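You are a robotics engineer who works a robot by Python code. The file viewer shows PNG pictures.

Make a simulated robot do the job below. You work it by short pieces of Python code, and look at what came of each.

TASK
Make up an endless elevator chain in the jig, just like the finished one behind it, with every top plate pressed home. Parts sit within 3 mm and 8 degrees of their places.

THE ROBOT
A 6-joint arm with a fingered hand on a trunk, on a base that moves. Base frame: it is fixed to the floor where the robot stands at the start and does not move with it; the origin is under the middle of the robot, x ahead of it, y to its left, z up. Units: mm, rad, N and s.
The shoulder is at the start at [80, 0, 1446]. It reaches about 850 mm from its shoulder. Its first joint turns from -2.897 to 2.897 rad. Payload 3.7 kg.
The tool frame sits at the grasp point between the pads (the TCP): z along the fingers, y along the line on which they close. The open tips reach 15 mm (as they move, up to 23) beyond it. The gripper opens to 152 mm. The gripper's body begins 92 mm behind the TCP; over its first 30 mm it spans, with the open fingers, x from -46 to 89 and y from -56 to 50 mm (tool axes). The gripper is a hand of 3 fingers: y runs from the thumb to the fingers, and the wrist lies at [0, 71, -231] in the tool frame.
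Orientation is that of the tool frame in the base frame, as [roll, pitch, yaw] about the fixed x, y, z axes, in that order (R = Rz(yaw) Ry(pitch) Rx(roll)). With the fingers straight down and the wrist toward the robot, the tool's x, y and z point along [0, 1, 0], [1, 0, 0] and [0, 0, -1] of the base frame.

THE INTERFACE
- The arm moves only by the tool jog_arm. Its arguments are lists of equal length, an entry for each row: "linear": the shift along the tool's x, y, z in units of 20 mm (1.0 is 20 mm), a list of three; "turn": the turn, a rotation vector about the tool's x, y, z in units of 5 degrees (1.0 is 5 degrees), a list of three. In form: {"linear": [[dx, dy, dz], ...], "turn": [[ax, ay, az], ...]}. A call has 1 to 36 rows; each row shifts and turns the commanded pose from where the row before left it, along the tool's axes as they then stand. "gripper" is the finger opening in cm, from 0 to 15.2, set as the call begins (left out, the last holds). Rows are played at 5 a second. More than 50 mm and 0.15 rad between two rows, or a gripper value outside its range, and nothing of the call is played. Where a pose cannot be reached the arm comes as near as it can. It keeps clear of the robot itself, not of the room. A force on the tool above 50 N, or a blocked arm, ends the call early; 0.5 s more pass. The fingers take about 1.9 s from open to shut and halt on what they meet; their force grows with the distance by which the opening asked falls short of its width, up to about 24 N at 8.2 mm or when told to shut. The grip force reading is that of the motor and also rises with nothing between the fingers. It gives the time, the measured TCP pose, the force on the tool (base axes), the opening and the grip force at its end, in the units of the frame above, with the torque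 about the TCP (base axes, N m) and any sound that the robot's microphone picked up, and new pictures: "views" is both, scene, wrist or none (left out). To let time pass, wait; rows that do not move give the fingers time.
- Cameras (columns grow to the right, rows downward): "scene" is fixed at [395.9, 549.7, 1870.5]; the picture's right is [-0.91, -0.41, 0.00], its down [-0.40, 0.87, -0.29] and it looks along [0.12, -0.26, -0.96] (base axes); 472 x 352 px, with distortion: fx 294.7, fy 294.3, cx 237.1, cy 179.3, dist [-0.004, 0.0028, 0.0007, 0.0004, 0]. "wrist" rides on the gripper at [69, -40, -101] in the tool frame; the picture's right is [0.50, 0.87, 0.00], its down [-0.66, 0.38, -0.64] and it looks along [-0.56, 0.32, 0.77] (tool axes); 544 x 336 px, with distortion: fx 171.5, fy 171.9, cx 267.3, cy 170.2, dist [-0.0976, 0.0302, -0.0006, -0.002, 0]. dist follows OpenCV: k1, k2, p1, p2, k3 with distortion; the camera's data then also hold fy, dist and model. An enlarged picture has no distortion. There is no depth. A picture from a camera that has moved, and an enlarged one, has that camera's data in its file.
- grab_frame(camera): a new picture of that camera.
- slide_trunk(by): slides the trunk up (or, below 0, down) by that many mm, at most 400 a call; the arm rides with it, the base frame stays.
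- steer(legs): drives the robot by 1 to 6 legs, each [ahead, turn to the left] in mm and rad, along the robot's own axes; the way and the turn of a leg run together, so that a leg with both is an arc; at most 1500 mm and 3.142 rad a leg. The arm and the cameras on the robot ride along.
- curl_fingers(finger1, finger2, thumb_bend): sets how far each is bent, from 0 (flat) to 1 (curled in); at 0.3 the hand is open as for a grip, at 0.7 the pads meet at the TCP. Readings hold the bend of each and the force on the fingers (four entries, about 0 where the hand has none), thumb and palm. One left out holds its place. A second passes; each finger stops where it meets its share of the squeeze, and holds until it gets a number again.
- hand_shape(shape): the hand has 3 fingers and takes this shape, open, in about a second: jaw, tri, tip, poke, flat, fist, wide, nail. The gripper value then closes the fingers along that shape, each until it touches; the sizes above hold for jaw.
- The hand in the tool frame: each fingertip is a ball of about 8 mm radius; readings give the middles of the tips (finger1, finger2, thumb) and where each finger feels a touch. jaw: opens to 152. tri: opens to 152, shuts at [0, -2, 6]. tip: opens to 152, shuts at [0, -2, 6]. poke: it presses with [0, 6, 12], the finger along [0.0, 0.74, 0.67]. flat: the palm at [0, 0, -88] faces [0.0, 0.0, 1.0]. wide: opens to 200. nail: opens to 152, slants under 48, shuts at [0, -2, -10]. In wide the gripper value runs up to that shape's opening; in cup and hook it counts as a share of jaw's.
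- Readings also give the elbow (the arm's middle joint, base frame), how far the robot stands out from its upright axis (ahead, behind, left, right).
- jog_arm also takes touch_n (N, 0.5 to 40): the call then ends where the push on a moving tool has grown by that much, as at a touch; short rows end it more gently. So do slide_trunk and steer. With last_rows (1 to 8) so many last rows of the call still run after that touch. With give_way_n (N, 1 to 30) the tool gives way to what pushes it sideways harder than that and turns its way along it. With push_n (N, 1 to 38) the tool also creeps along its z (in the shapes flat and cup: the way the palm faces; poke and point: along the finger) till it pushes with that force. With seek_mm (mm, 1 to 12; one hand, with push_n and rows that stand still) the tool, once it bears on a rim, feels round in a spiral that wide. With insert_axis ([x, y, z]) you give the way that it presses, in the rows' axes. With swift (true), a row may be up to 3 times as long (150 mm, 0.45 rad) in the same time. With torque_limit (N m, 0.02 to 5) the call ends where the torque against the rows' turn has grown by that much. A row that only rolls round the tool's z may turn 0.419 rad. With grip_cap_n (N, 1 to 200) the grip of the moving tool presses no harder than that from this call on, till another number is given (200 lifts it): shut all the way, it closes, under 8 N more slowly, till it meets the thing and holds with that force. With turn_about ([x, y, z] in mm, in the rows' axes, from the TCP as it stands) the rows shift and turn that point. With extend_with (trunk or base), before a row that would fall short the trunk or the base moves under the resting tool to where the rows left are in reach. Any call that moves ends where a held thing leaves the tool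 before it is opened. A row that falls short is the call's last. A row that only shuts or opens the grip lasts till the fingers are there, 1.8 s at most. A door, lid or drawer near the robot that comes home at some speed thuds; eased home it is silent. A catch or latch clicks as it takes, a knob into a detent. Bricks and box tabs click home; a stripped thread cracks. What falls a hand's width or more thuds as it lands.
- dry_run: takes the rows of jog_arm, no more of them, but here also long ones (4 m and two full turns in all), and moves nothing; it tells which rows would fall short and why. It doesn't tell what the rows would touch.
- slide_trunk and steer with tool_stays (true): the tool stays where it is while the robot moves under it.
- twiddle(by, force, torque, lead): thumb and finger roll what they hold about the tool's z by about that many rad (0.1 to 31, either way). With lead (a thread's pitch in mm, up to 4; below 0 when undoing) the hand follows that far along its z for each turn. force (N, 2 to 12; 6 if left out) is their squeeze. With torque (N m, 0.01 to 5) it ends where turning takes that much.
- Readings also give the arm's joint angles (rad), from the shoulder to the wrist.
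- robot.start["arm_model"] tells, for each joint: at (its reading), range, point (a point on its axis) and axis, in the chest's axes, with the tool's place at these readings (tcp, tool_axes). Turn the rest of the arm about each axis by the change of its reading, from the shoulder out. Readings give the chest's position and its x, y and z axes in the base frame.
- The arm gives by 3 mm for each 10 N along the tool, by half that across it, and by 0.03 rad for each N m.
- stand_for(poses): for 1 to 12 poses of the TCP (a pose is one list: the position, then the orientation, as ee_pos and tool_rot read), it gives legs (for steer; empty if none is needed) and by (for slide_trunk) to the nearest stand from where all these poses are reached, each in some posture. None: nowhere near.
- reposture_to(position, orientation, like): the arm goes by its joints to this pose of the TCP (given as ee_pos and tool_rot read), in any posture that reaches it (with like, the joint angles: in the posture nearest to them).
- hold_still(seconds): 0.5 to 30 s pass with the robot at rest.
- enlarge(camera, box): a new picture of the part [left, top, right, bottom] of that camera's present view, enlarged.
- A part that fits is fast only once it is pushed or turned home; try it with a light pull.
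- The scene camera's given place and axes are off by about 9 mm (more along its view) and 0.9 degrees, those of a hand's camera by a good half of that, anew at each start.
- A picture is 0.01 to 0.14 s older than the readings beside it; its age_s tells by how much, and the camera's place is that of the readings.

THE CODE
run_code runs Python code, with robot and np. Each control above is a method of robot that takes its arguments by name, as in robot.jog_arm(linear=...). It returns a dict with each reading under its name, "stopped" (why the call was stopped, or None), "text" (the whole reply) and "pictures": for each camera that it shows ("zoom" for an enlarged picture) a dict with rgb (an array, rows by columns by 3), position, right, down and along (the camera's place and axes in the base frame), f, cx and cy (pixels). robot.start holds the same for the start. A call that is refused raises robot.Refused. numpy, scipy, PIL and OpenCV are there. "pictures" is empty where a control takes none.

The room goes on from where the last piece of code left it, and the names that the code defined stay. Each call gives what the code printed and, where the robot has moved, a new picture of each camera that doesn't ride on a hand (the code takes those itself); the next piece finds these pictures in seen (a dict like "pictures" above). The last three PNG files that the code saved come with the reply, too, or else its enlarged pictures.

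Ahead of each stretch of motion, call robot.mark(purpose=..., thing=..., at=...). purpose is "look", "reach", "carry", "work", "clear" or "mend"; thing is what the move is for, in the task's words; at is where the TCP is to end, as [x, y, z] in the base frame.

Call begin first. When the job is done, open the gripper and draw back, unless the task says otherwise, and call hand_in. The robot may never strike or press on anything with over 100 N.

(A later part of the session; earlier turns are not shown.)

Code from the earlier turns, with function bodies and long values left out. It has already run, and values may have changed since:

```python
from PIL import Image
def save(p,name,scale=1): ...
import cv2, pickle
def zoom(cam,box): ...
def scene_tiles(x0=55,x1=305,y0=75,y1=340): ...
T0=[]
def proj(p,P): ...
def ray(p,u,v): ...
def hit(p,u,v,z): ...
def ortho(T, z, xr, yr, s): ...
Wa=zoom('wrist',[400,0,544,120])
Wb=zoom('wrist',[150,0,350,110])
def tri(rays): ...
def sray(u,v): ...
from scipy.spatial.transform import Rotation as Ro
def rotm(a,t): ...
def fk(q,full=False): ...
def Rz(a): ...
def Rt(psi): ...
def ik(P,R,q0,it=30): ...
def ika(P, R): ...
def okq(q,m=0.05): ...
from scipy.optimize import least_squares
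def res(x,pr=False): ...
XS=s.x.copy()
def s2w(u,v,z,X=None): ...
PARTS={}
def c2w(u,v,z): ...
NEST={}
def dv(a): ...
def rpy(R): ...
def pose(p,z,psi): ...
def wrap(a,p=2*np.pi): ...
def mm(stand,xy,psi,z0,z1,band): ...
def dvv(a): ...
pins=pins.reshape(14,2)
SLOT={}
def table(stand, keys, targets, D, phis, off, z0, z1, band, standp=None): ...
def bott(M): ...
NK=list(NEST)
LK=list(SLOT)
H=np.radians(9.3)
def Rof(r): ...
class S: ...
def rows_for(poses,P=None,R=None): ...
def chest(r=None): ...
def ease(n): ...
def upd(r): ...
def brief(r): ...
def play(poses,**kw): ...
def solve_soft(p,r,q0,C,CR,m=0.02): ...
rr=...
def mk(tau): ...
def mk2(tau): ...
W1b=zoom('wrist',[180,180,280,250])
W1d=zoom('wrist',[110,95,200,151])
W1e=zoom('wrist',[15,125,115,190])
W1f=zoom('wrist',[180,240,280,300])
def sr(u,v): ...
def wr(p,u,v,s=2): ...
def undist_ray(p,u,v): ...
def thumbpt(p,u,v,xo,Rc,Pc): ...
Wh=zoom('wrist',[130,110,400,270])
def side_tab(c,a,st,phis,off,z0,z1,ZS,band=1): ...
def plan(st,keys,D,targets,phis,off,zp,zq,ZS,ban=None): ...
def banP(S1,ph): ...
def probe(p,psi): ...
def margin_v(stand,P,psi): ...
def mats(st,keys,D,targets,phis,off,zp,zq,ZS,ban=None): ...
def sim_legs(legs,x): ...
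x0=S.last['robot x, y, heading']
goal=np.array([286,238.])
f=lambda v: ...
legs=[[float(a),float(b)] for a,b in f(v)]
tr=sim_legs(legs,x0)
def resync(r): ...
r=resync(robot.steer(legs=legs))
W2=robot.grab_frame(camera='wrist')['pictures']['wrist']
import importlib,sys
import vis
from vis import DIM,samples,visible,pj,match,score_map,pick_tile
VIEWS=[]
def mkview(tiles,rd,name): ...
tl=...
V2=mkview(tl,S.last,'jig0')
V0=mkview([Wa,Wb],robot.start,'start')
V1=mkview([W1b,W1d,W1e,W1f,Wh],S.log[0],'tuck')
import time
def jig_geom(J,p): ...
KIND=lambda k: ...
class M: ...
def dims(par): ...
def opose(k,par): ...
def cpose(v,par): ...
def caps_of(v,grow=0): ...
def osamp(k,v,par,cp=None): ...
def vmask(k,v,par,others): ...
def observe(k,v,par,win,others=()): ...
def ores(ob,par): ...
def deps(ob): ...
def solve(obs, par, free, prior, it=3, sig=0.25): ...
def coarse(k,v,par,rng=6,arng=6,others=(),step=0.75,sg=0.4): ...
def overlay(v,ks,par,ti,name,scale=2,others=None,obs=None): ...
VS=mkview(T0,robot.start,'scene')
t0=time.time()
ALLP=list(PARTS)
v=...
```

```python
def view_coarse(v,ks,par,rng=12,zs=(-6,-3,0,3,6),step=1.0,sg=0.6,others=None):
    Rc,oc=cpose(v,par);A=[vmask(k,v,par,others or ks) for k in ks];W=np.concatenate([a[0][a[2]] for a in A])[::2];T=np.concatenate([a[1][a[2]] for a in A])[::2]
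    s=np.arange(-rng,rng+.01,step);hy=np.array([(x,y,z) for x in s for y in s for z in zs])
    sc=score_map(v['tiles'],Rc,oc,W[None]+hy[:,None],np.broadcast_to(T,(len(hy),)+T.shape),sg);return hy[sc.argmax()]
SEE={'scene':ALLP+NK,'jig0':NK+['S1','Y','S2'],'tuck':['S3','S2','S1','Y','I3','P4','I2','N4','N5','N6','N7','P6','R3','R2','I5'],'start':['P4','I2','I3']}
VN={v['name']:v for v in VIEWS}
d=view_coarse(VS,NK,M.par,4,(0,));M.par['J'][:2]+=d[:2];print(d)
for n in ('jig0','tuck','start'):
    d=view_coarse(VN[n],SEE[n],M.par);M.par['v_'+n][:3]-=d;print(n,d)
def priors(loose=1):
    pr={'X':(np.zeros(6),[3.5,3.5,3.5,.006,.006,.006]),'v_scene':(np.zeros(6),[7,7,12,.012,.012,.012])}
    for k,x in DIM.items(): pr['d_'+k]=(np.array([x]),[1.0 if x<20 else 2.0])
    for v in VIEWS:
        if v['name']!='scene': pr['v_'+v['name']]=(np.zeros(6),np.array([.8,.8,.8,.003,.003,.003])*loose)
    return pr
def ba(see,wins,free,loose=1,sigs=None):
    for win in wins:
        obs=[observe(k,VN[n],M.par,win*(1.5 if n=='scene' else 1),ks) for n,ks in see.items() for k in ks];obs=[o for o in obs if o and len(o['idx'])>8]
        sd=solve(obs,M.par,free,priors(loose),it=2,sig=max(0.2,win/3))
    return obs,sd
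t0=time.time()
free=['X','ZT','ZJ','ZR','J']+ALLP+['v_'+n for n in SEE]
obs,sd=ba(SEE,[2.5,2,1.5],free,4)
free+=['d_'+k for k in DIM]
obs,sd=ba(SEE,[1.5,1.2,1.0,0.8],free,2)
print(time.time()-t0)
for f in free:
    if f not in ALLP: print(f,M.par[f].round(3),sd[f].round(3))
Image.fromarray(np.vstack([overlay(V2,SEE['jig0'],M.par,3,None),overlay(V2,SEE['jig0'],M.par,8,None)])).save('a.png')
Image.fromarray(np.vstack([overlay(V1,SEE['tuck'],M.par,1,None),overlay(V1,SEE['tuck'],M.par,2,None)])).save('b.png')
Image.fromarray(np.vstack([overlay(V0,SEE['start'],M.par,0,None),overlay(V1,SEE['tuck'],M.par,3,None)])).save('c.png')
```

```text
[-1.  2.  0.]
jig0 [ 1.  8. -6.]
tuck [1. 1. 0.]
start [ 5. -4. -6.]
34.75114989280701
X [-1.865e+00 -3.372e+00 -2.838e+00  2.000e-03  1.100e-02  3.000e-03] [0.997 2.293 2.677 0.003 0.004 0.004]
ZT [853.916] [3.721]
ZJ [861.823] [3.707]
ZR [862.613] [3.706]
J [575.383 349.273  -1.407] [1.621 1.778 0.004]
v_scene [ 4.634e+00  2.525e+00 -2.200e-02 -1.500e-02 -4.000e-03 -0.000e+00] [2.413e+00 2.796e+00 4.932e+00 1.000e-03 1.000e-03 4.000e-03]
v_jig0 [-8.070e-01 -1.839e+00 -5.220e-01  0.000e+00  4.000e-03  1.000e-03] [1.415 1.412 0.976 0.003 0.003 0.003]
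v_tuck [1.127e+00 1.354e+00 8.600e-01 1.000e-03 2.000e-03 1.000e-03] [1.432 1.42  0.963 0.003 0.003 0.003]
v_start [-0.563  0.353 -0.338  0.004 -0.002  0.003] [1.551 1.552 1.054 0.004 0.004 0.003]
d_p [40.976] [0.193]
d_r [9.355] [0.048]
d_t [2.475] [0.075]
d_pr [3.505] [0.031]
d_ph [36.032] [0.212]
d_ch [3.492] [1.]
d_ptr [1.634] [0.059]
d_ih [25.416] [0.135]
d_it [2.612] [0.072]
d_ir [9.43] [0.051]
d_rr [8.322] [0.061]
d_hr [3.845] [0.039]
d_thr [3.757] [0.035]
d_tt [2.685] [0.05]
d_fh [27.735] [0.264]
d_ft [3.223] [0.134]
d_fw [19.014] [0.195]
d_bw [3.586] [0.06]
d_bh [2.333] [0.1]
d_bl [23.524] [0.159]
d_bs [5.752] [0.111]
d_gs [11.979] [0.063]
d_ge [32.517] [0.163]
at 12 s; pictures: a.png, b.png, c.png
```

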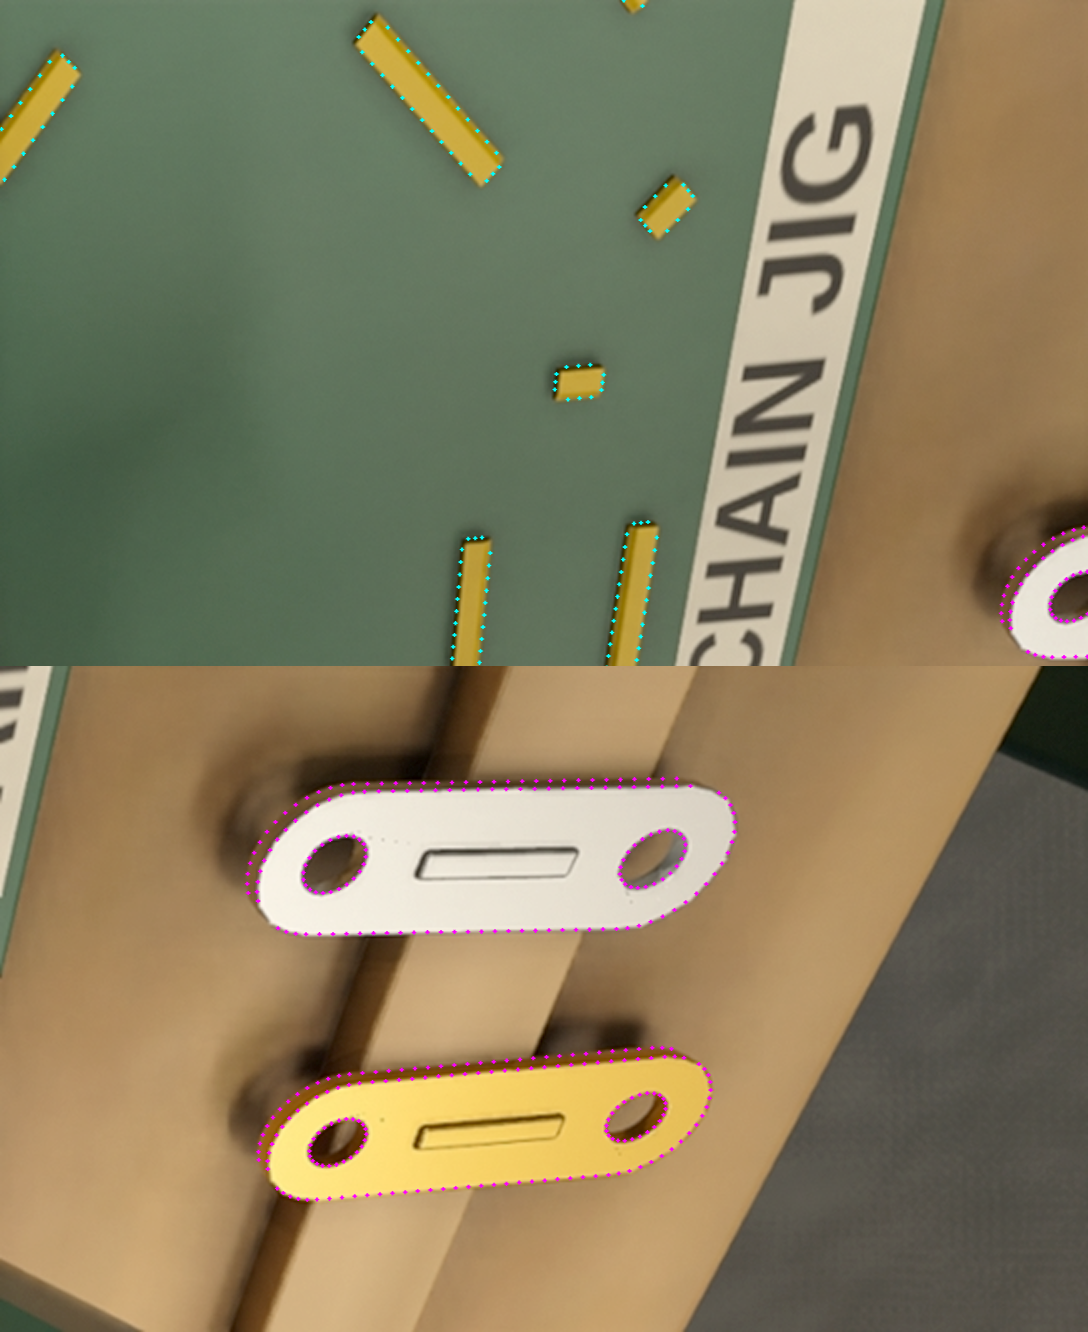

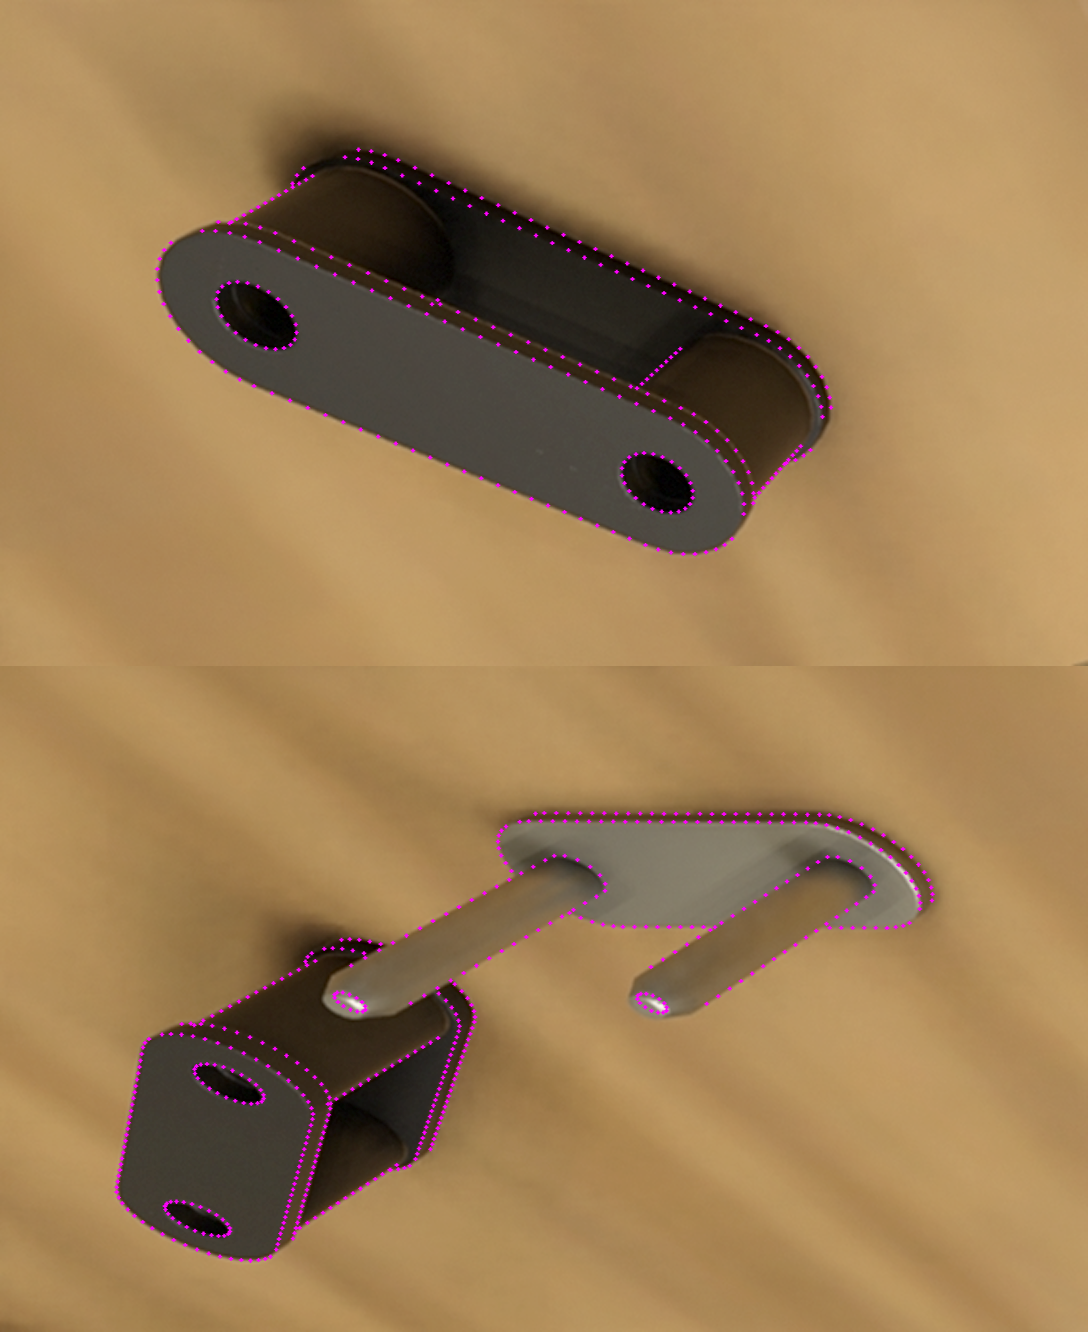

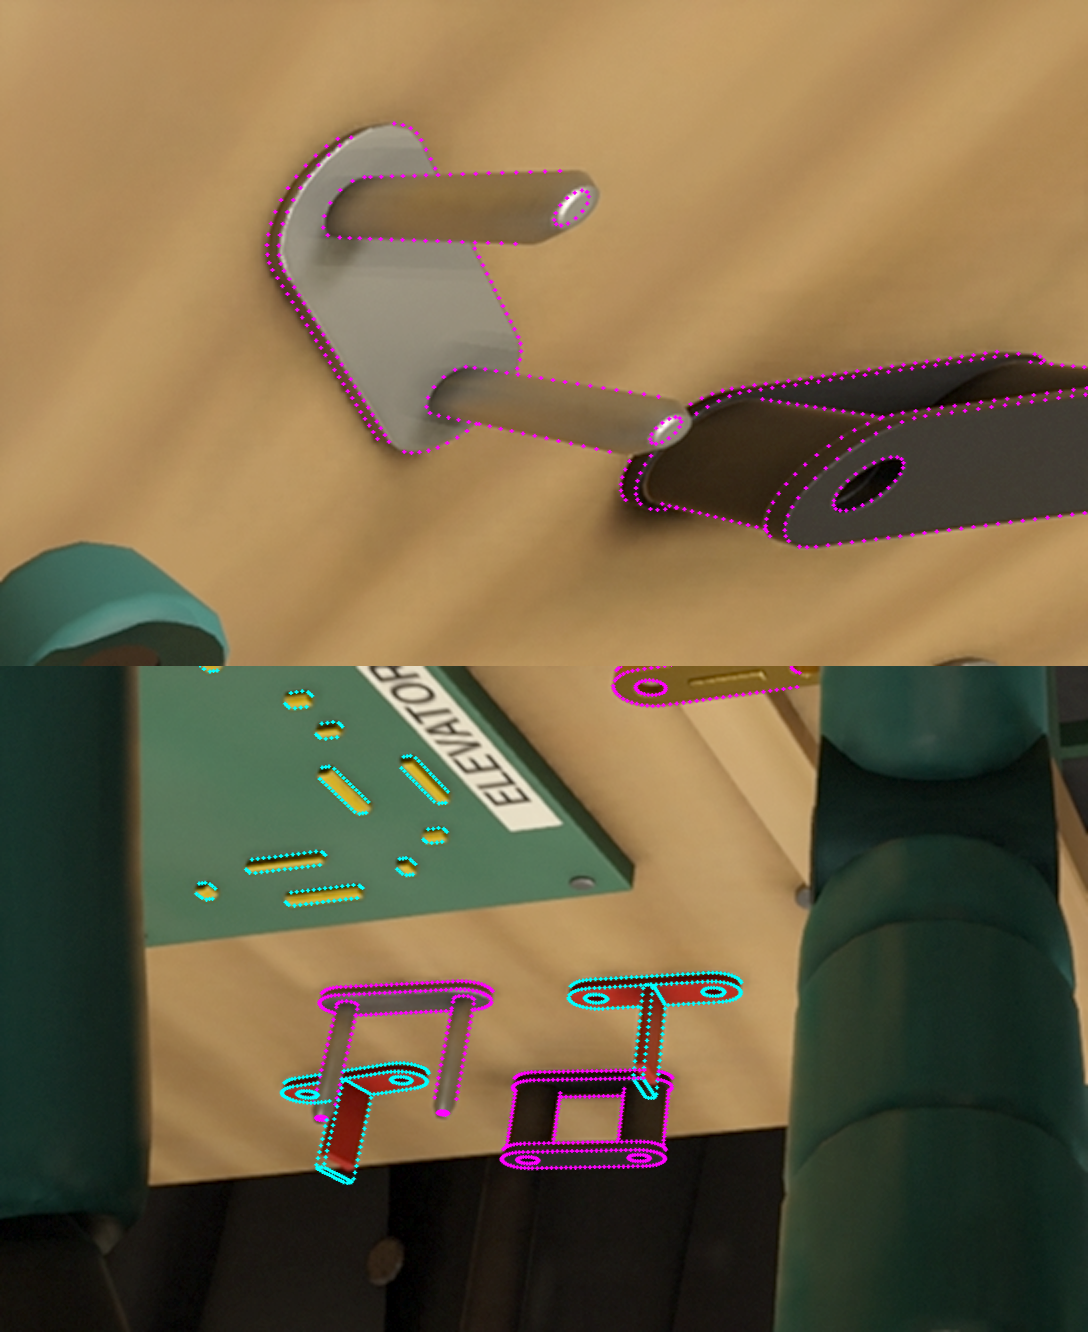

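```python
M.par['d_ptr'][0]=1.8;M.par['d_ch'][0]=4.5
MO=np.array([69.28,-40,-101.1]);_al=np.array([-0.5578,0.3221,0.7649]);_al/=np.linalg.norm(_al);_r=np.array([0.5,0.8660254,0]);_r-=_al*(_r@_al);MR=np.array([_r,np.cross(_al,_r),_al]).T
def tool_of(v,par=None):
    par=par or M.par;e=par.get('v_'+v['name'],np.zeros(6));R=Ro.from_rotvec(e[3:]).as_matrix()@v['R']@MR.T;return v['o']+e[:3]-R@MO,R
def psi_of(R): return np.arctan2(R[1,1],R[0,1])
KW=np.array([[171.5,0,267.3],[0,171.9,170.2],[0,0,1]]);DW=np.array([-0.0976,0.0302,-0.0006,-0.002,0])
def boxes_for(W,Pt,Rt_,pad=5):
    Rc=Rt_@MR;oc=Pt+Rt_@MO;X=M.par['X'];oc=oc+Rc@X[:3];Rc=Rc@Ro.from_rotvec(X[3:]).as_matrix()
    d=(W-oc)@Rc;d=d[(d[:,2]>20)&(np.abs(d[:,0]/d[:,2])<1.9)&(np.abs(d[:,1]/d[:,2])<1.2)]
    if len(d)<10: return []
    uv=cv2.projectPoints(d,np.zeros(3),np.zeros(3),KW,DW)[0][:,0]
    lo=np.clip(uv.min(0)-pad,0,[544,336]);hi=np.clip(uv.max(0)+pad,0,[544,336]);sz=hi-lo
    if sz.min()<6: return []
    w=int(np.clip(max(sz[0],sz[1]/0.615),92,124));h=int(w*0.615)
    nx=int(max(1,np.ceil((sz[0]-8)/(w-8)-1e-3)));ny=int(max(1,np.ceil((sz[1]-8)/(h-8)-1e-3)));out=[]
    for j in range(ny):
        for i in range(nx):
            x=(lo[0]+hi[0]-w)/2 if nx==1 else lo[0]+(sz[0]-w)*i/(nx-1);y=(lo[1]+hi[1]-h)/2 if ny==1 else lo[1]+(sz[1]-h)*j/(ny-1)
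            x=int(np.clip(x,0,544-w));y=int(np.clip(y,0,336-h));out.append([x,y,x+w,y+h])
    return out
def shoot(name,ks,extra=()):
    Pt=np.array(S.last['ee_pos']);R=Rof(S.last);bx=[]
    for k in ks:
        Ro_,t=opose(k,M.par);W=samples(KIND(k),dims(M.par),np.array([0,0,200.]))[0]@Ro_.T+t
        for b in boxes_for(W,Pt,R):
            if not any(abs(b[0]-c[0])<8 and abs(b[1]-c[1])<5 and c[2]-c[0]>=b[2]-b[0]-6 for c in bx): bx.append(b)
    tiles=[zoom('wrist',b) for b in bx+list(extra)]
    while name in VN: name+='x'
    v=mkview(tiles,S.last,name);VN[name]=v;M.par['v_'+name]=np.zeros(6);v['ks']=list(ks);return v
def wide(v,ks,name,box=None,others=None,scale=2):
    pass
def stand(r=None):
    C,CR=chest(r);return (C[0],C[1],np.arctan2(CR[1,0],CR[0,0]),C[2])
def retime(Ps,psis,vmax=36,wmax=0.13,acc=11,vend=3):
    Ps=np.array(Ps);psis=np.array(psis);ds=np.maximum(np.linalg.norm(np.diff(Ps,axis=0),axis=1),np.abs(np.diff(psis))*vmax/wmax)+1e-9
    s=np.r_[0,np.cumsum(ds)];tg=np.diff(Ps,axis=0)/ds[:,None];cur=np.r_[0,np.linalg.norm(np.diff(tg,axis=0),axis=1)/(0.5*(ds[1:]+ds[:-1])),0]
    v=np.minimum(vmax,np.sqrt(acc*1.3/(cur+1e-6)));v=np.maximum(v,6);v[0]=4;v[-1]=vend
    for i in range(1,len(v)): v[i]=min(v[i],np.sqrt(v[i-1]**2+2*acc*ds[i-1]))
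    for i in range(len(v)-2,-1,-1): v[i]=min(v[i],np.sqrt(v[i+1]**2+2*acc*0.6*ds[i]))
    t=np.r_[0,np.cumsum(ds/(0.5*(v[1:]+v[:-1])))];n=max(1,int(np.ceil(t[-1])));tt=np.arange(1,n+1)*t[-1]/n
    return np.c_[[np.interp(tt,t,Ps[:,i]) for i in range(3)]].T,np.interp(tt,t,psis)
def arc_path(P1,psi1,zc=None,up=None,dn=None,R1=None,bulge=0,**kw):
    """from the commanded pose up (straight for up mm), over at height zc, straight down for the last dn mm"""
    P0=S.P.copy();st=stand();sh=np.array(st[:2])+79.9*dv(st[2]);psi0=psi_of(S.R);P1=np.array(P1,float)
    a0,a1=[st[2]+wrap(np.arctan2(*(p[:2]-sh)[::-1])-st[2]) for p in(P0,P1)];r0,r1=[np.linalg.norm(p[:2]-sh) for p in(P0,P1)]
    dpsi=wrap(psi1-a1)+a1-(wrap(psi0-a0)+a0)
    zc=max(P0[2],P1[2]) if zc is None else zc
    u=np.linspace(0,1,120);pol=sh+(r0+(r1-r0)*u+bulge*np.sin(np.pi*u))[:,None]*dvv(a0+(a1-a0)*u);lin=P0[:2]+(P1[:2]-P0[:2])*u[:,None]
    xy=lin if np.linalg.norm(lin-sh,axis=1).min()>min(r0,r1,330)-3 and not bulge else pol
    Lh=max(np.linalg.norm(np.diff(xy,axis=0),axis=1).sum(),abs(dpsi)*100,1e-3)
    h0=zc-P0[2];h1=zc-P1[2];up=max(h0-15,0) if up is None else up;dn=max(h1-15,0) if dn is None else dn
    c0=min(0.5,max(1.5*abs(h0-up),1)/Lh) if h0>0 else 0.5;c1=min(0.5,max(1.5*abs(h1-dn),1)/Lh) if h1>0 else 0.5
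    pts=[]
    for z in np.linspace(0,up,30)[:-1] if up>0.1 else []: pts.append((0,P0[2]+z))
    b=np.linspace(0,1,40)
    for t in b[:-1]: pts.append((c0*t*t,zc-(h0-up)*(1-t)**2))
    for t in np.linspace(c0,1-c1,60)[:-1] if c0+c1<0.999 else []: pts.append((t,zc))
    for t in b: pts.append((1-c1*(1-t)**2,zc-(h1-dn)*t*t))
    for z in np.linspace(dn,0,30)[1:] if dn>0.1 else []: pts.append((1,P1[2]+z))
    pts=np.array(pts);Ps=np.c_[np.interp(pts[:,0],u,xy[:,0]),np.interp(pts[:,0],u,xy[:,1]),pts[:,1]]
    Pr,ps=retime(Ps,psi0+dpsi*pts[:,0],**kw)
    E0=Ro.from_matrix(S.R@Rt(psi0).T).as_rotvec();E1=np.zeros(3) if R1 is None else Ro.from_matrix(R1@Rt(psi1).T).as_rotvec()
    n=len(Pr);return [(p,Ro.from_rotvec(E0+(E1-E0)*(i+1)/n).as_matrix()@Rt(a)) for i,(p,a) in enumerate(zip(Pr,ps))]
def check(path):
    m=margin_v(stand(),np.array([p for p,_ in path]),np.array([psi_of(r) for _,r in path]))[0]
    L,T=rows_for(path);d=robot.dry_run(linear=L[:36],turn=T[:36])['text'].split('\n')[0]
    print('rows',len(path),'margin',m.min().round(2),'end',m[-1].round(2),d);return d.startswith('every') and len(path)<=36
def refresh():
    for k in ALLP: PARTS[k]=(M.par[k][:2].copy(),M.par[k][2])
    G=jig_geom(M.par['J'],M.par['d_p'][0])
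    for k in NK: NEST[k]=G[k]
    for k in LK: SLOT[k]=G[k]
refresh()
st=stand();print(st)
phisP=list(range(-65,6,5))+list(range(60,121,5))+list(range(180,241,5))
def opts(k,t,D,phis,off,zp,zq,ZS,st=None,ban=None,top=3):
    st=st or stand();S1={k:side_tab(*PARTS[k],st,phis,off,*zp,ZS)};S2=side_tab(*D[t],st,phis,off,*zq,ZS);S1=S1[k];out=[]
    for b,ph in enumerate(phis):
        i1=np.unravel_index(S1[:,:,b].argmax(),(len(ZS),2));i2=np.unravel_index(S2[:,:,b].argmax(),(len(ZS),2))
        out.append((round(float(min(S1[i1][b],S2[i2][b])),2),ph,int(i1[1]),ZS[i1[0]],int(i2[1]),ZS[i2[0]]))
    return sorted(out,reverse=True)[:top]
for k in ['P1','P2','P3','P4','P6','P7']:
    for t in ['N1','N2','N3','N6','N7']:
        a=opts(k,t,NEST,phisP[:15],20.5,(885,930),(893,938),[1475],top=1)[0];b=opts(k,t,NEST,phisP,20.5,(885,930),(893,938),[1370,1400,1430,1475],top=1)[0];c=opts(k,t,NEST,phisP[:15],20.5,(885,930),(893,938),[1370,1400,1430,1475],top=1)[0]
        print(k,t,a,c,b)
```

```text
(np.float64(290.4), np.float64(235.8), np.float64(0.15653429501298763), np.float64(1474.2))
P1 N1 (0.2, 5, 1, 1475, 0, 1475) (0.54, -20, 1, 1370, 0, 1475) (0.54, -20, 1, 1370, 0, 1475)
P1 N2 (0.2, 0, 1, 1475, 0, 1475) (0.47, -40, 1, 1370, 0, 1475) (0.47, -40, 1, 1370, 0, 1475)
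P1 N3 (0.2, 5, 1, 1475, 0, 1475) (0.43, -15, 1, 1400, 0, 1475) (0.43, -15, 1, 1400, 0, 1475)
P1 N6 (0.2, 5, 1, 1475, 1, 1475) (0.37, -20, 1, 1370, 1, 1475) (0.37, -20, 1, 1370, 1, 1475)
P1 N7 (-0.15, -50, 1, 1475, 0, 1475) (0.22, -65, 1, 1370, 0, 1475) (0.25, 110, 0, 1370, 1, 1475)
P2 N1 (0.05, 5, 0, 1475, 0, 1475) (0.4, 5, 0, 1400, 0, 1475) (0.4, 5, 0, 1400, 0, 1475)
P2 N2 (0.05, 5, 0, 1475, 0, 1475) (0.27, -10, 0, 1400, 0, 1430) (0.27, -10, 0, 1400, 0, 1430)
P2 N3 (0.05, 5, 0, 1475, 0, 1475) (0.33, -5, 0, 1400, 0, 1430) (0.33, -5, 0, 1400, 0, 1430)
P2 N6 (0.05, 5, 0, 1475, 1, 1475) (0.29, -10, 0, 1400, 1, 1475) (0.29, -10, 0, 1400, 1, 1475)
P2 N7 (-0.2, 5, 0, 1475, 1, 1475) (-0.07, -55, 0, 1370, 0, 1475) (0.21, 235, 1, 1475, 0, 1475)
P3 N1 (0.16, -55, 1, 1475, 0, 1475) (0.16, -55, 1, 1475, 0, 1475) (0.17, 120, 0, 1475, 1, 1475)
P3 N2 (0.24, -60, 1, 1475, 0, 1475) (0.24, -60, 1, 1475, 0, 1475) (0.28, 115, 0, 1475, 1, 1475)
P3 N3 (0.05, -50, 1, 1475, 0, 1475) (0.05, -50, 1, 1475, 0, 1475) (0.05, -50, 1, 1475, 0, 1475)
P3 N6 (0.03, -50, 1, 1475, 1, 1475) (0.03, -50, 1, 1475, 1, 1475) (0.03, -50, 1, 1475, 1, 1475)
P3 N7 (0.27, -65, 1, 1475, 0, 1475) (0.27, -65, 1, 1475, 0, 1475) (0.56, 85, 0, 1475, 1, 1475)
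P4 N1 (0.46, 0, 0, 1475, 0, 1475) (0.46, 0, 0, 1475, 0, 1475) (0.46, 0, 0, 1475, 0, 1475)
P4 N2 (0.29, -15, 0, 1475, 0, 1475) (0.3, -15, 0, 1475, 0, 1430) (0.3, -15, 0, 1475, 0, 1430)
P4 N3 (0.36, -10, 0, 1475, 0, 1475) (0.36, -5, 0, 1475, 0, 1430) (0.36, -5, 0, 1475, 0, 1430)
P4 N6 (0.32, -10, 0, 1475, 1, 1475) (0.32, -10, 0, 1475, 1, 1475) (0.32, -10, 0, 1475, 1, 1475)
P4 N7 (-0.08, -55, 0, 1475, 0, 1475) (-0.08, -55, 0, 1475, 0, 1475) (0.1, 225, 1, 1475, 0, 1475)
P6 N1 (0.24, -45, 0, 1475, 0, 1475) (0.24, -45, 0, 1475, 0, 1475) (0.24, -45, 0, 1475, 0, 1475)
P6 N2 (0.34, -50, 0, 1475, 0, 1475) (0.34, -50, 0, 1475, 0, 1475) (0.34, 120, 1, 1475, 1, 1475)
P6 N3 (0.12, -40, 0, 1475, 0, 1475) (0.12, -40, 0, 1475, 0, 1475) (0.12, -40, 0, 1475, 0, 1475)
P6 N6 (0.12, -40, 0, 1475, 1, 1475) (0.12, -40, 0, 1475, 1, 1475) (0.12, -40, 0, 1475, 1, 1475)
P6 N7 (0.27, -65, 0, 1475, 0, 1475) (0.27, -65, 0, 1475, 0, 1475) (0.53, 90, 1, 1475, 1, 1475)
P7 N1 (0.24, 0, 1, 1475, 0, 1475) (0.24, 0, 1, 1475, 0, 1475) (0.24, 0, 1, 1475, 0, 1475)
P7 N2 (0.21, -5, 1, 1475, 0, 1475) (0.21, -5, 1, 1400, 0, 1430) (0.21, 120, 0, 1475, 1, 1475)
P7 N3 (0.24, 0, 1, 1475, 0, 1475) (0.24, 0, 1, 1475, 0, 1430) (0.24, 0, 1, 1475, 0, 1430)
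P7 N6 (0.24, 0, 1, 1475, 1, 1475) (0.24, 0, 1, 1475, 1, 1430) (0.24, 0, 1, 1475, 1, 1430)
P7 N7 (0.07, -60, 1, 1475, 0, 1475) (0.07, -60, 1, 1430, 0, 1475) (0.21, 110, 0, 1475, 1, 1475)
at 12 s; pictures: none, as the robot has not moved
```

```python
HP=20.5
def pin_grasp(c,a,flip,phi):
    A=a+np.pi*flip;return c-HP*dv(A),A-np.pi/2+np.radians(phi)
xy,psi=pin_grasp(*PARTS['P4'],0,-10);print(xy,np.degrees(psi))
pa=arc_path(np.r_[xy,920],psi,up=0,dn=10)
if check(pa):
    robot.mark(purpose='reach',thing='pin link',at=[*xy,884])
    r=play(pa,gripper=2.0,views='wrist');brief(r);print(r['fingertips']);save(r['pictures']['wrist'],'a.png',2.4)
    v=shoot('P4h',['P4','I2','I3','P5']);print(len(v['tiles']))
    d=view_coarse(v,['P4'],M.par,8);print(d);M.par['v_P4h'][:3]-=d
    Image.fromarray(np.vstack([overlay(v,['P4'],M.par,i,None) for i in(0,1)])).save('b.png')
```

```text
[645.23268042  52.49348728] 74.72270627995188
rows 16 margin 0.2 end 0.38 every row is in reach
t 15.7 pos [646.6, 51.8, 920.7] psi 74.84 tilt [0.07 0.25] F [-0.5, 0.4, -1.0] w 19.4 g 0.0 stop None cmd [645.2  52.5 920. ]
[[15.5, 9.3, 5.9], [-15.4, 9.5, 6.0], [0.0, -18.8, 5.3]]
2
[8. 8. 6.]
at 16 s; pictures: scene, a.png, b.png
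```

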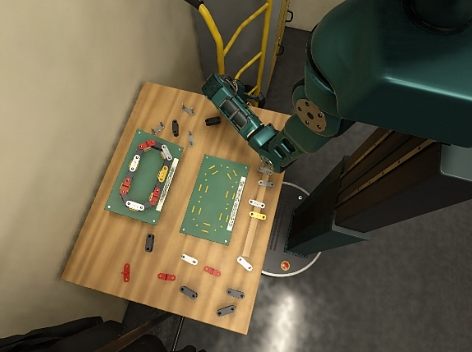

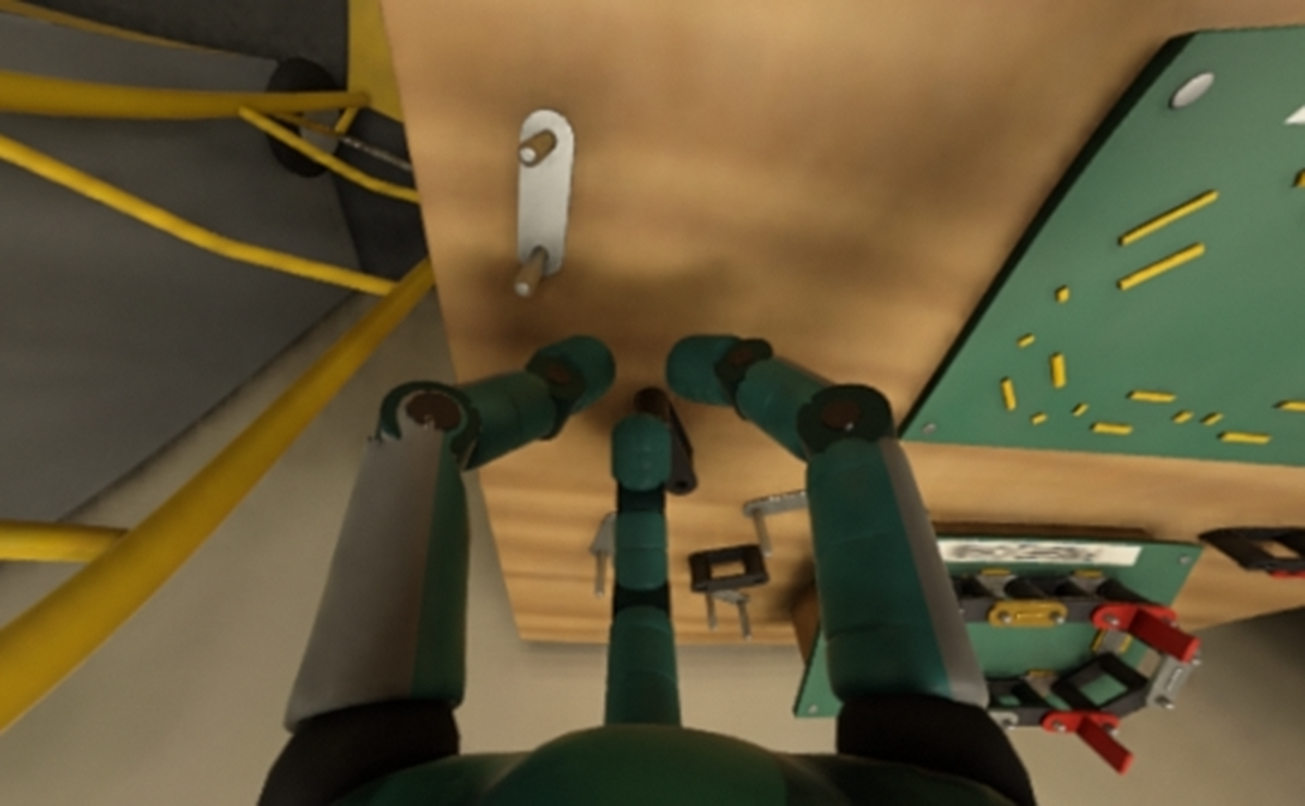

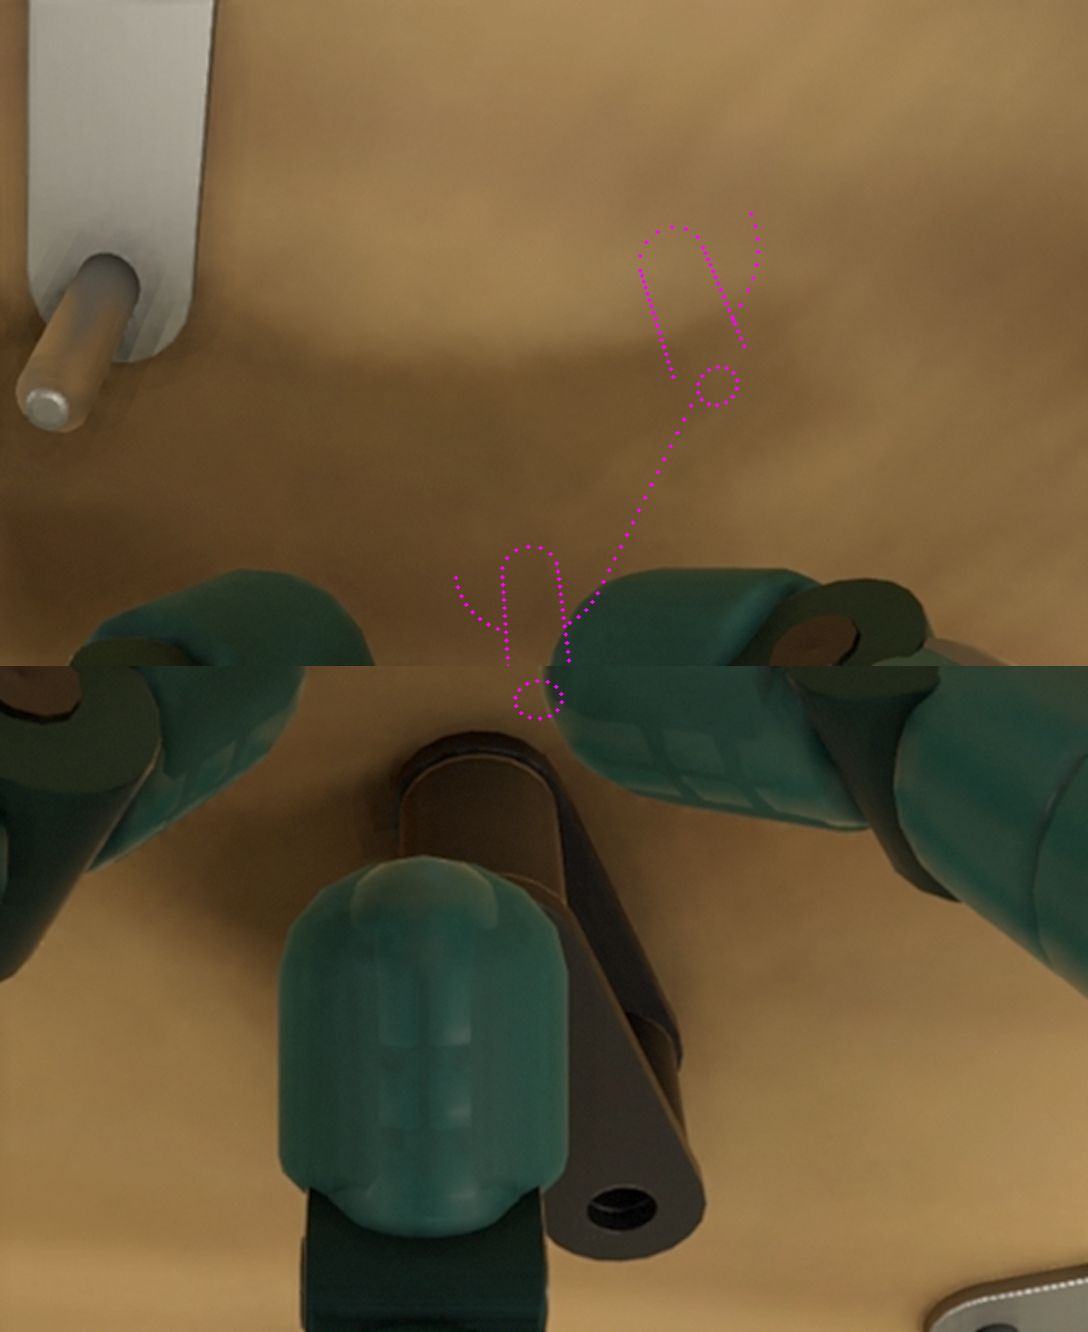

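```python
Wc=r['pictures']['wrist']
def wh(p,u,v,z,s=2.4):
    d=undist_ray(p,u/s,v/s);return p['position']+d*(z-p['position'][2])/d[2]
print(Wc['position'],Wc['along'],Wc['right'])
print('bases',wh(Wc,543,142,856.5).round(1),wh(Wc,539,259,856.5).round(1),'tips',wh(Wc,527,156,890).round(1),wh(Wc,524,288,890).round(1))
print('I2 hole',wh(Wc,683,484,879.4).round(1),M.par['I2'],M.par['P4'])
print('jig rivet',wh(Wc,1192,90,862).round(1),c2w(1155,624,862))
print(np.array([p for p,_ in pa]).round(0).tolist())
print(r['text'])
p=zoom('scene',[200,90,290,157]);save(p,'a.png',2)
```

```text
[ 571.5   29.6 1020.4] [ 0.6236  0.1686 -0.7634] [-0.2573  0.9663  0.0031]
bases [597.6   1.9 856.5] [639.7   5.5 856.5] tips [596.8   3.7 890. ] [636.9   6.6 890. ]
I2 hole [732.   95.8 879.4] [7.11518804e+02 8.34699691e+01 6.58815660e-01] [624.81957527  54.37899477   3.0494865 ]
jig rivet [529.6 199.6 862. ] [522.62899042 200.41005815 862.        ]
[[618.0, 313.0, 1004.0], [624.0, 303.0, 1004.0], [634.0, 286.0, 1004.0], [643.0, 265.0, 1004.0], [651.0, 243.0, 1004.0], [658.0, 220.0, 1004.0], [662.0, 195.0, 1004.0], [664.0, 170.0, 1004.0], [664.0, 144.0, 1003.0], [661.0, 118.0, 999.0], [657.0, 92.0, 991.0], [651.0, 69.0, 975.0], [647.0, 57.0, 955.0], [645.0, 53.0, 938.0], [645.0, 52.0, 926.0], [645.0, 52.0, 920.0]]
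clock: 15.7
ee_pos: [646.6, 51.8, 920.7]
tool_rot: [3.137, 0.0, 2.877]
contact_force: [-0.5, 0.4, -1.0]
moment: [0.0, -0.04, 0.01]
grip_width: 19.4
grasp_force: 0.0
shape: jaw
bend: [0.65, 0.65, 0.65]
finger forces: [0.0, 0.0, 0.0, 0.1, 0.0, 0.1]
fingertips: [[15.5, 9.3, 5.9], [-15.4, 9.5, 6.0], [0.0, -18.8, 5.3]]
joint angles: [0.569, 0.072, 0.0, 1.684, -0.684, -1.618, -1.803]
elbow: [422.6, 224.6, 1135.7]
joints allow a turn about the tool's z of: [0.698, -1.047]
trunk travel left (down, up): [-835.0, 5.0]
robot x, y, heading: [290.4, 232.8, 0.16]
stands out: [410.0, 268.0, 304.0, 304.0]
chest position: [289.9, 236.2, 1474.3]
chest axes: [[0.9877, 0.1564, -0.0001], [-0.1564, 0.9877, 0.0001], [0.0001, -0.0001, 1.0]]
at 16 s; pictures: a.png
```

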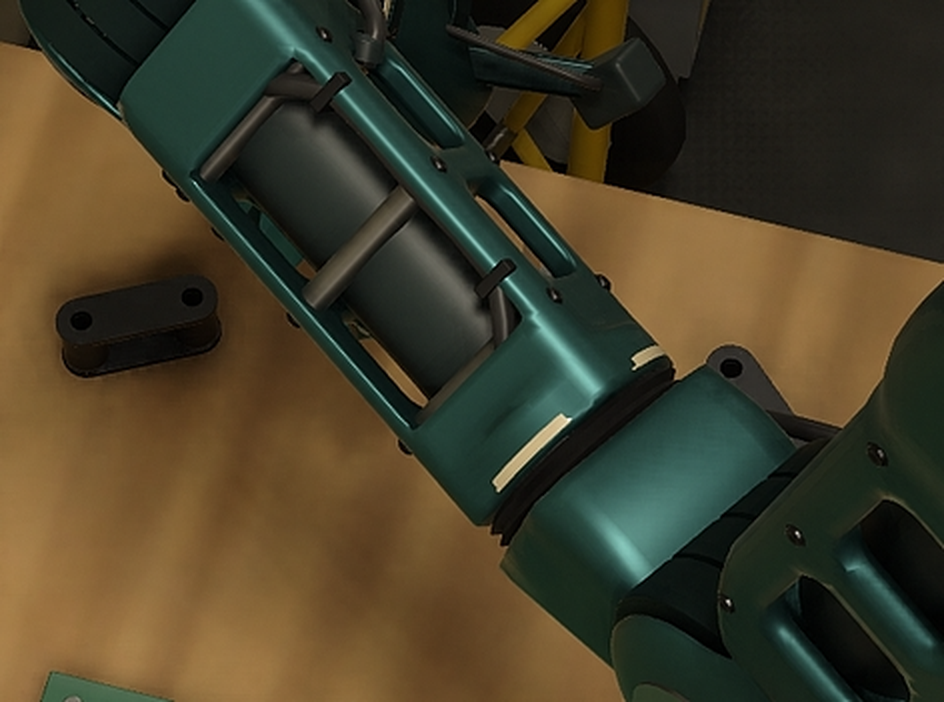

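```python
M.par['P4o']=M.par['P4'].copy()
for n in SEE: SEE[n]=['P4o' if k=='P4' else k for k in SEE[n]]
M.par['P4']=np.array([617.5,5.5,np.radians(184.5)])
VIEWS.remove(v);del VN['P4h']
v=shoot('P4h',['P4','I2','I1','P3','N4','N3','N5','N2']);print(len(v['tiles']))
d=view_coarse(v,['N4','N3','N5','N2','I1','I2','P3'],M.par,8);print(d);M.par['v_P4h'][:3]-=d
M.par['P4']+=coarse('P4',v,M.par,9,6)
SEE['P4h']=['P4','I2','I1','P3','N4','N3','N5','N2']
def allfree(): 
    ks=sorted({k for x in SEE.values() for k in x if k[0]!='N'})
    return ['X','ZT','ZJ','ZR','J']+ks+['v_'+n for n in SEE]+['d_'+k for k in DIM if k!='ch']
t0=time.time()
obs,sd=ba({'P4h':SEE['P4h']},[2.5,1.8,1.2],['v_P4h','P4'],4)
obs,sd=ba(SEE,[1.2,0.9,0.7],allfree(),1)
def report(sd):
    for f in sd:
        if f[0] in 'XZJv' or f=='d_p': print(f,(M.par[f]*([1,1,1,1000,1000,1000] if len(M.par[f])==6 else 1)).round(2).tolist(),(sd[f]*([1,1,1,1000,1000,1000] if len(M.par[f])==6 else 1)).round(2).tolist())
report(sd);print(time.time()-t0,M.par['P4'])
def sheet(v,ks,name,idx=None,others=None,scale=1.5):
    ims=[overlay(v,ks,M.par,i,None,scale,others) for i in (idx if idx is not None else range(len(v['tiles'])))]
    h=min(i.shape[0] for i in ims);ims=[i[:h] for i in ims]
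    if len(ims)>2:
        if len(ims)%2: ims.append(0*ims[0])
        ims=[np.hstack(ims[i:i+2]) for i in range(0,len(ims),2)]
    Image.fromarray(np.vstack(ims)).save(name)
sheet(v,SEE['P4h'],'a.png',range(6))
```

```text
8
[ 4.  0. -3.]
X [-1.93, -3.86, -2.69, 1.7, 13.6, 2.17] [0.49, 2.19, 2.6, 1.57, 2.13, 2.29]
ZT [851.63] [3.46]
ZJ [859.53] [3.45]
ZR [860.38] [3.45]
J [576.17, 351.02, -1.41] [0.94, 0.98, 0.0]
v_scene [4.36, 4.94, 4.84, -14.14, -3.78, 0.68] [1.58, 1.78, 3.94, 1.05, 0.8, 2.44]
v_jig0 [0.06, -0.47, -0.51, 0.11, 1.13, -0.03] [0.72, 0.72, 0.47, 1.68, 1.66, 1.52]
v_tuck [0.5, 0.52, 0.38, 0.8, 0.58, 0.2] [0.75, 0.75, 0.44, 1.57, 1.57, 1.49]
v_start [0.15, -0.33, -0.5, 0.96, 0.45, 1.88] [0.69, 0.7, 0.54, 2.22, 2.01, 1.56]
v_P4h [-0.77, 0.22, 0.61, 0.99, 0.57, -0.27] [0.53, 0.52, 0.46, 1.62, 1.61, 1.56]
d_p [41.26] [0.11]
15.103719472885132 [612.07914645   3.81236088   3.20645966]
at 16 s; pictures: a.png
```

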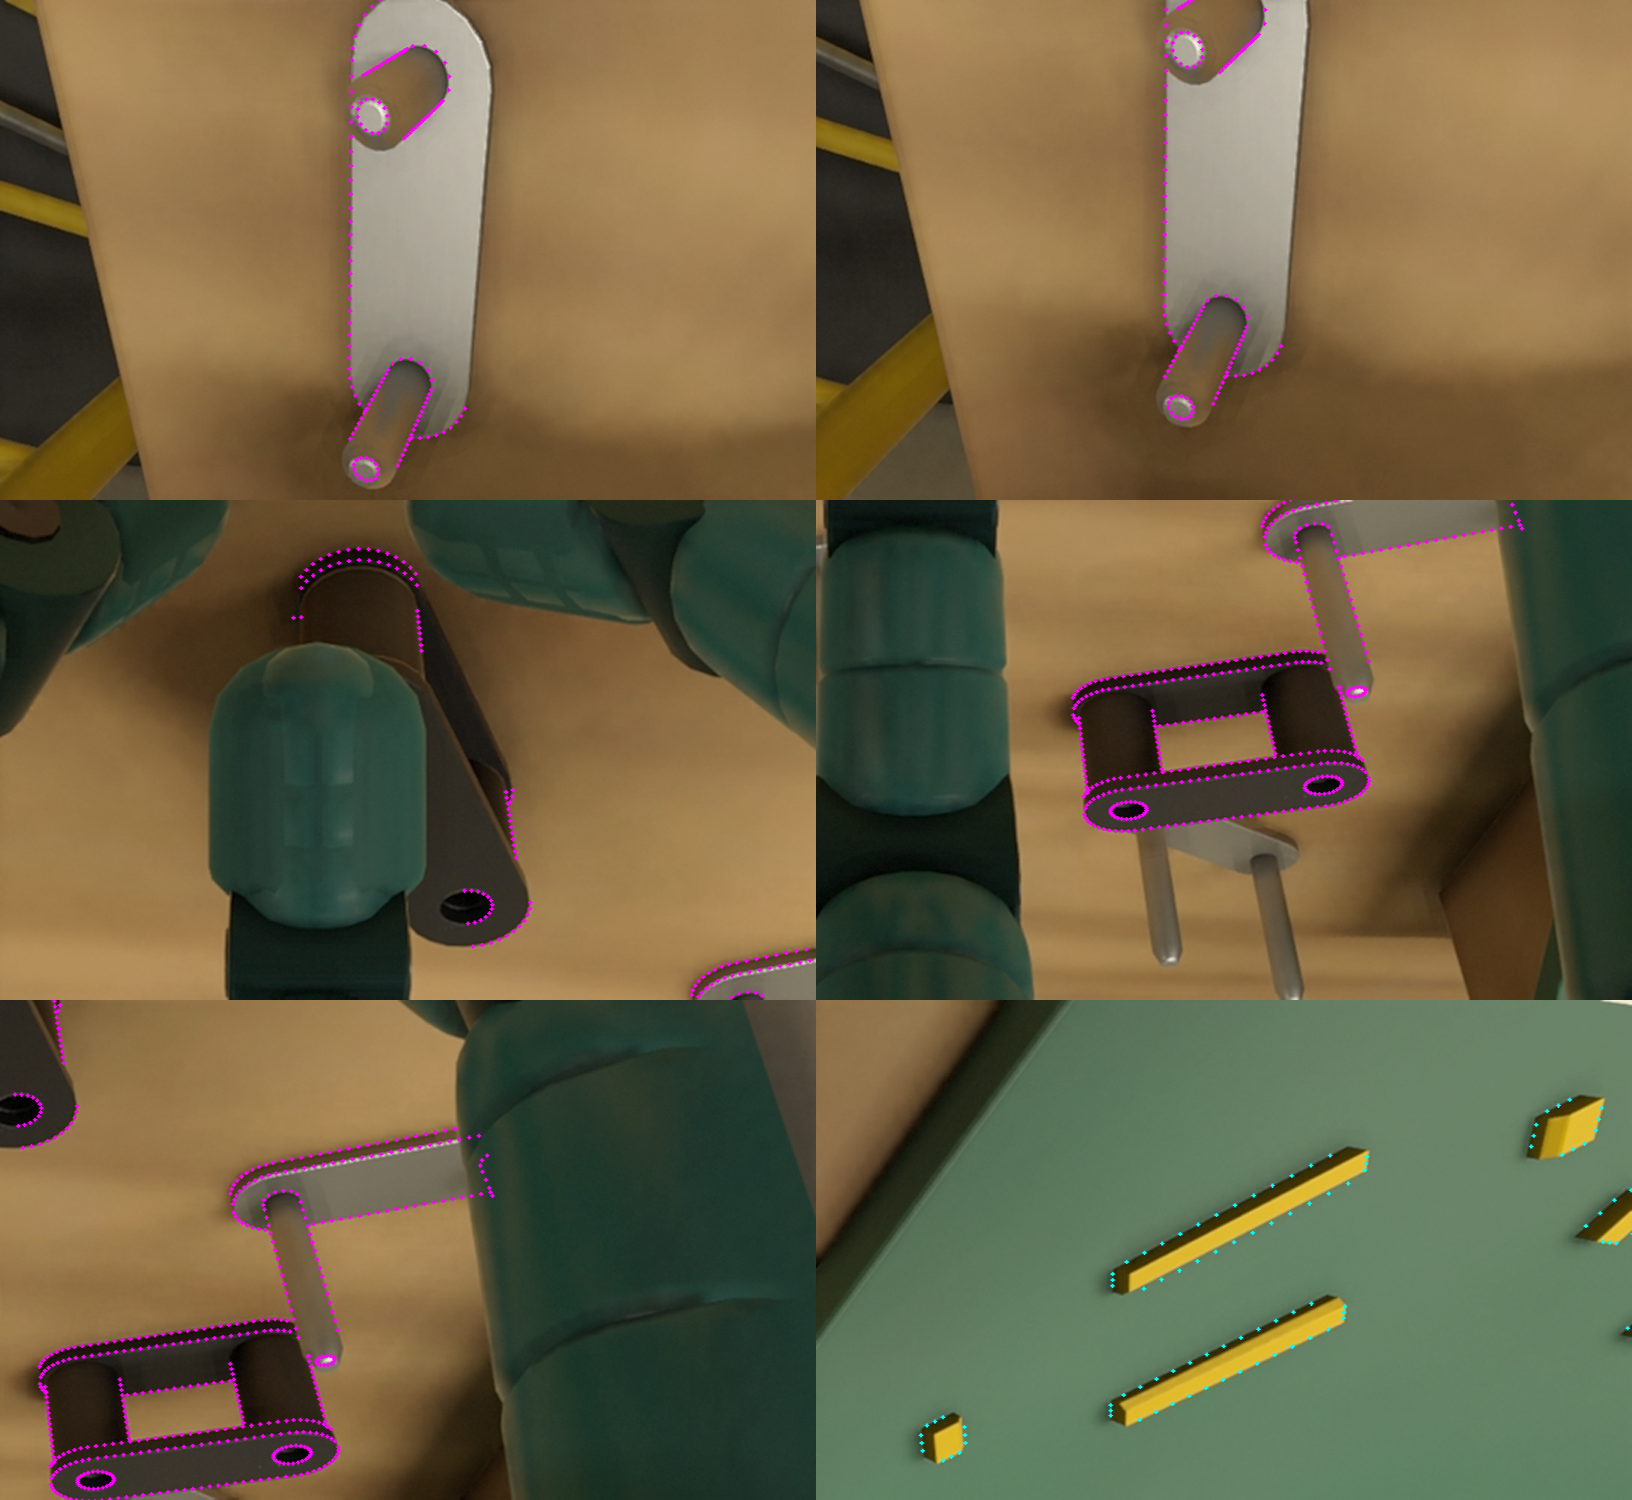

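```python
src=open('vis.py').read()
src=src.replace("""if ty in('stad','box'): add(np.c_[xy,0*front+z1],t,(~front)|((fr*(z1-z0)>0.8)&(not sil)),0)""",
"""if ty in('stad','box'):
                    m=(~front)|(((fr*(z1-z0)>0.8)|(fr*(z1-z0)<0.2))&(not sil))
                    if kind=='N':
                        u=c/np.linalg.norm(c);m=m&((xy-c)@u>-0.3)
                    add(np.c_[xy,0*front+z1],t,m,0)""")
open('vis.py','w').write(src);importlib.reload(vis)
from vis import samples,visible,pj,match,score_map,pick_tile
tf=zoom('wrist',[210,125,330,199])
def draw_tips(tl,v,tips_,rad=8,dX=np.zeros(3)):
    Pt,Rt_=tool_of(v);Rc,oc=cpose(v,M.par);im=cv2.resize(tl['rgb'],None,fx=2,fy=2,interpolation=cv2.INTER_CUBIC);im=(255*(im/255.)**0.6).astype(np.uint8)
    for t in tips_:
        c=Pt+Rt_@(t+dX);d=c-oc;d/=np.linalg.norm(d);a=np.cross(d,[0,0,1]);a/=np.linalg.norm(a);b=np.cross(d,a);th=np.linspace(0,6.283,50)
        uv=pj(tl,Rc,oc,np.vstack([c+rad*(np.cos(th)[:,None]*a+np.sin(th)[:,None]*b),c]))[0]
        for u in uv: cv2.circle(im,(int(u[0]*2+.5),int(u[1]*2+.5)),2,(255,0,255),-1)
    return im
rr=19.4/2+8.3;TP=[np.array([rr*np.cos(a),rr*np.sin(a),5.8]) for a in np.radians([30,150,270])]
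Image.fromarray(draw_tips(tf,v,TP)).save('a.png')
rr=36.6/2+8;TP=[np.array([rr*np.cos(a),rr*np.sin(a),5.8]) for a in np.radians([30,150,270])]
Image.fromarray(draw_tips(Wh,V1,TP)).save('b.png')
```

```text
Traceback (most recent call last):
  File "code32", line 9, in <module>
    open('vis.py','w').write(src);importlib.reload(vis)
                                  ~~~~~~~~~~~~~~~~^^^^^
ImportError: module vis not in sys.modules
at 16 s; pictures: none, as the robot has not moved
```

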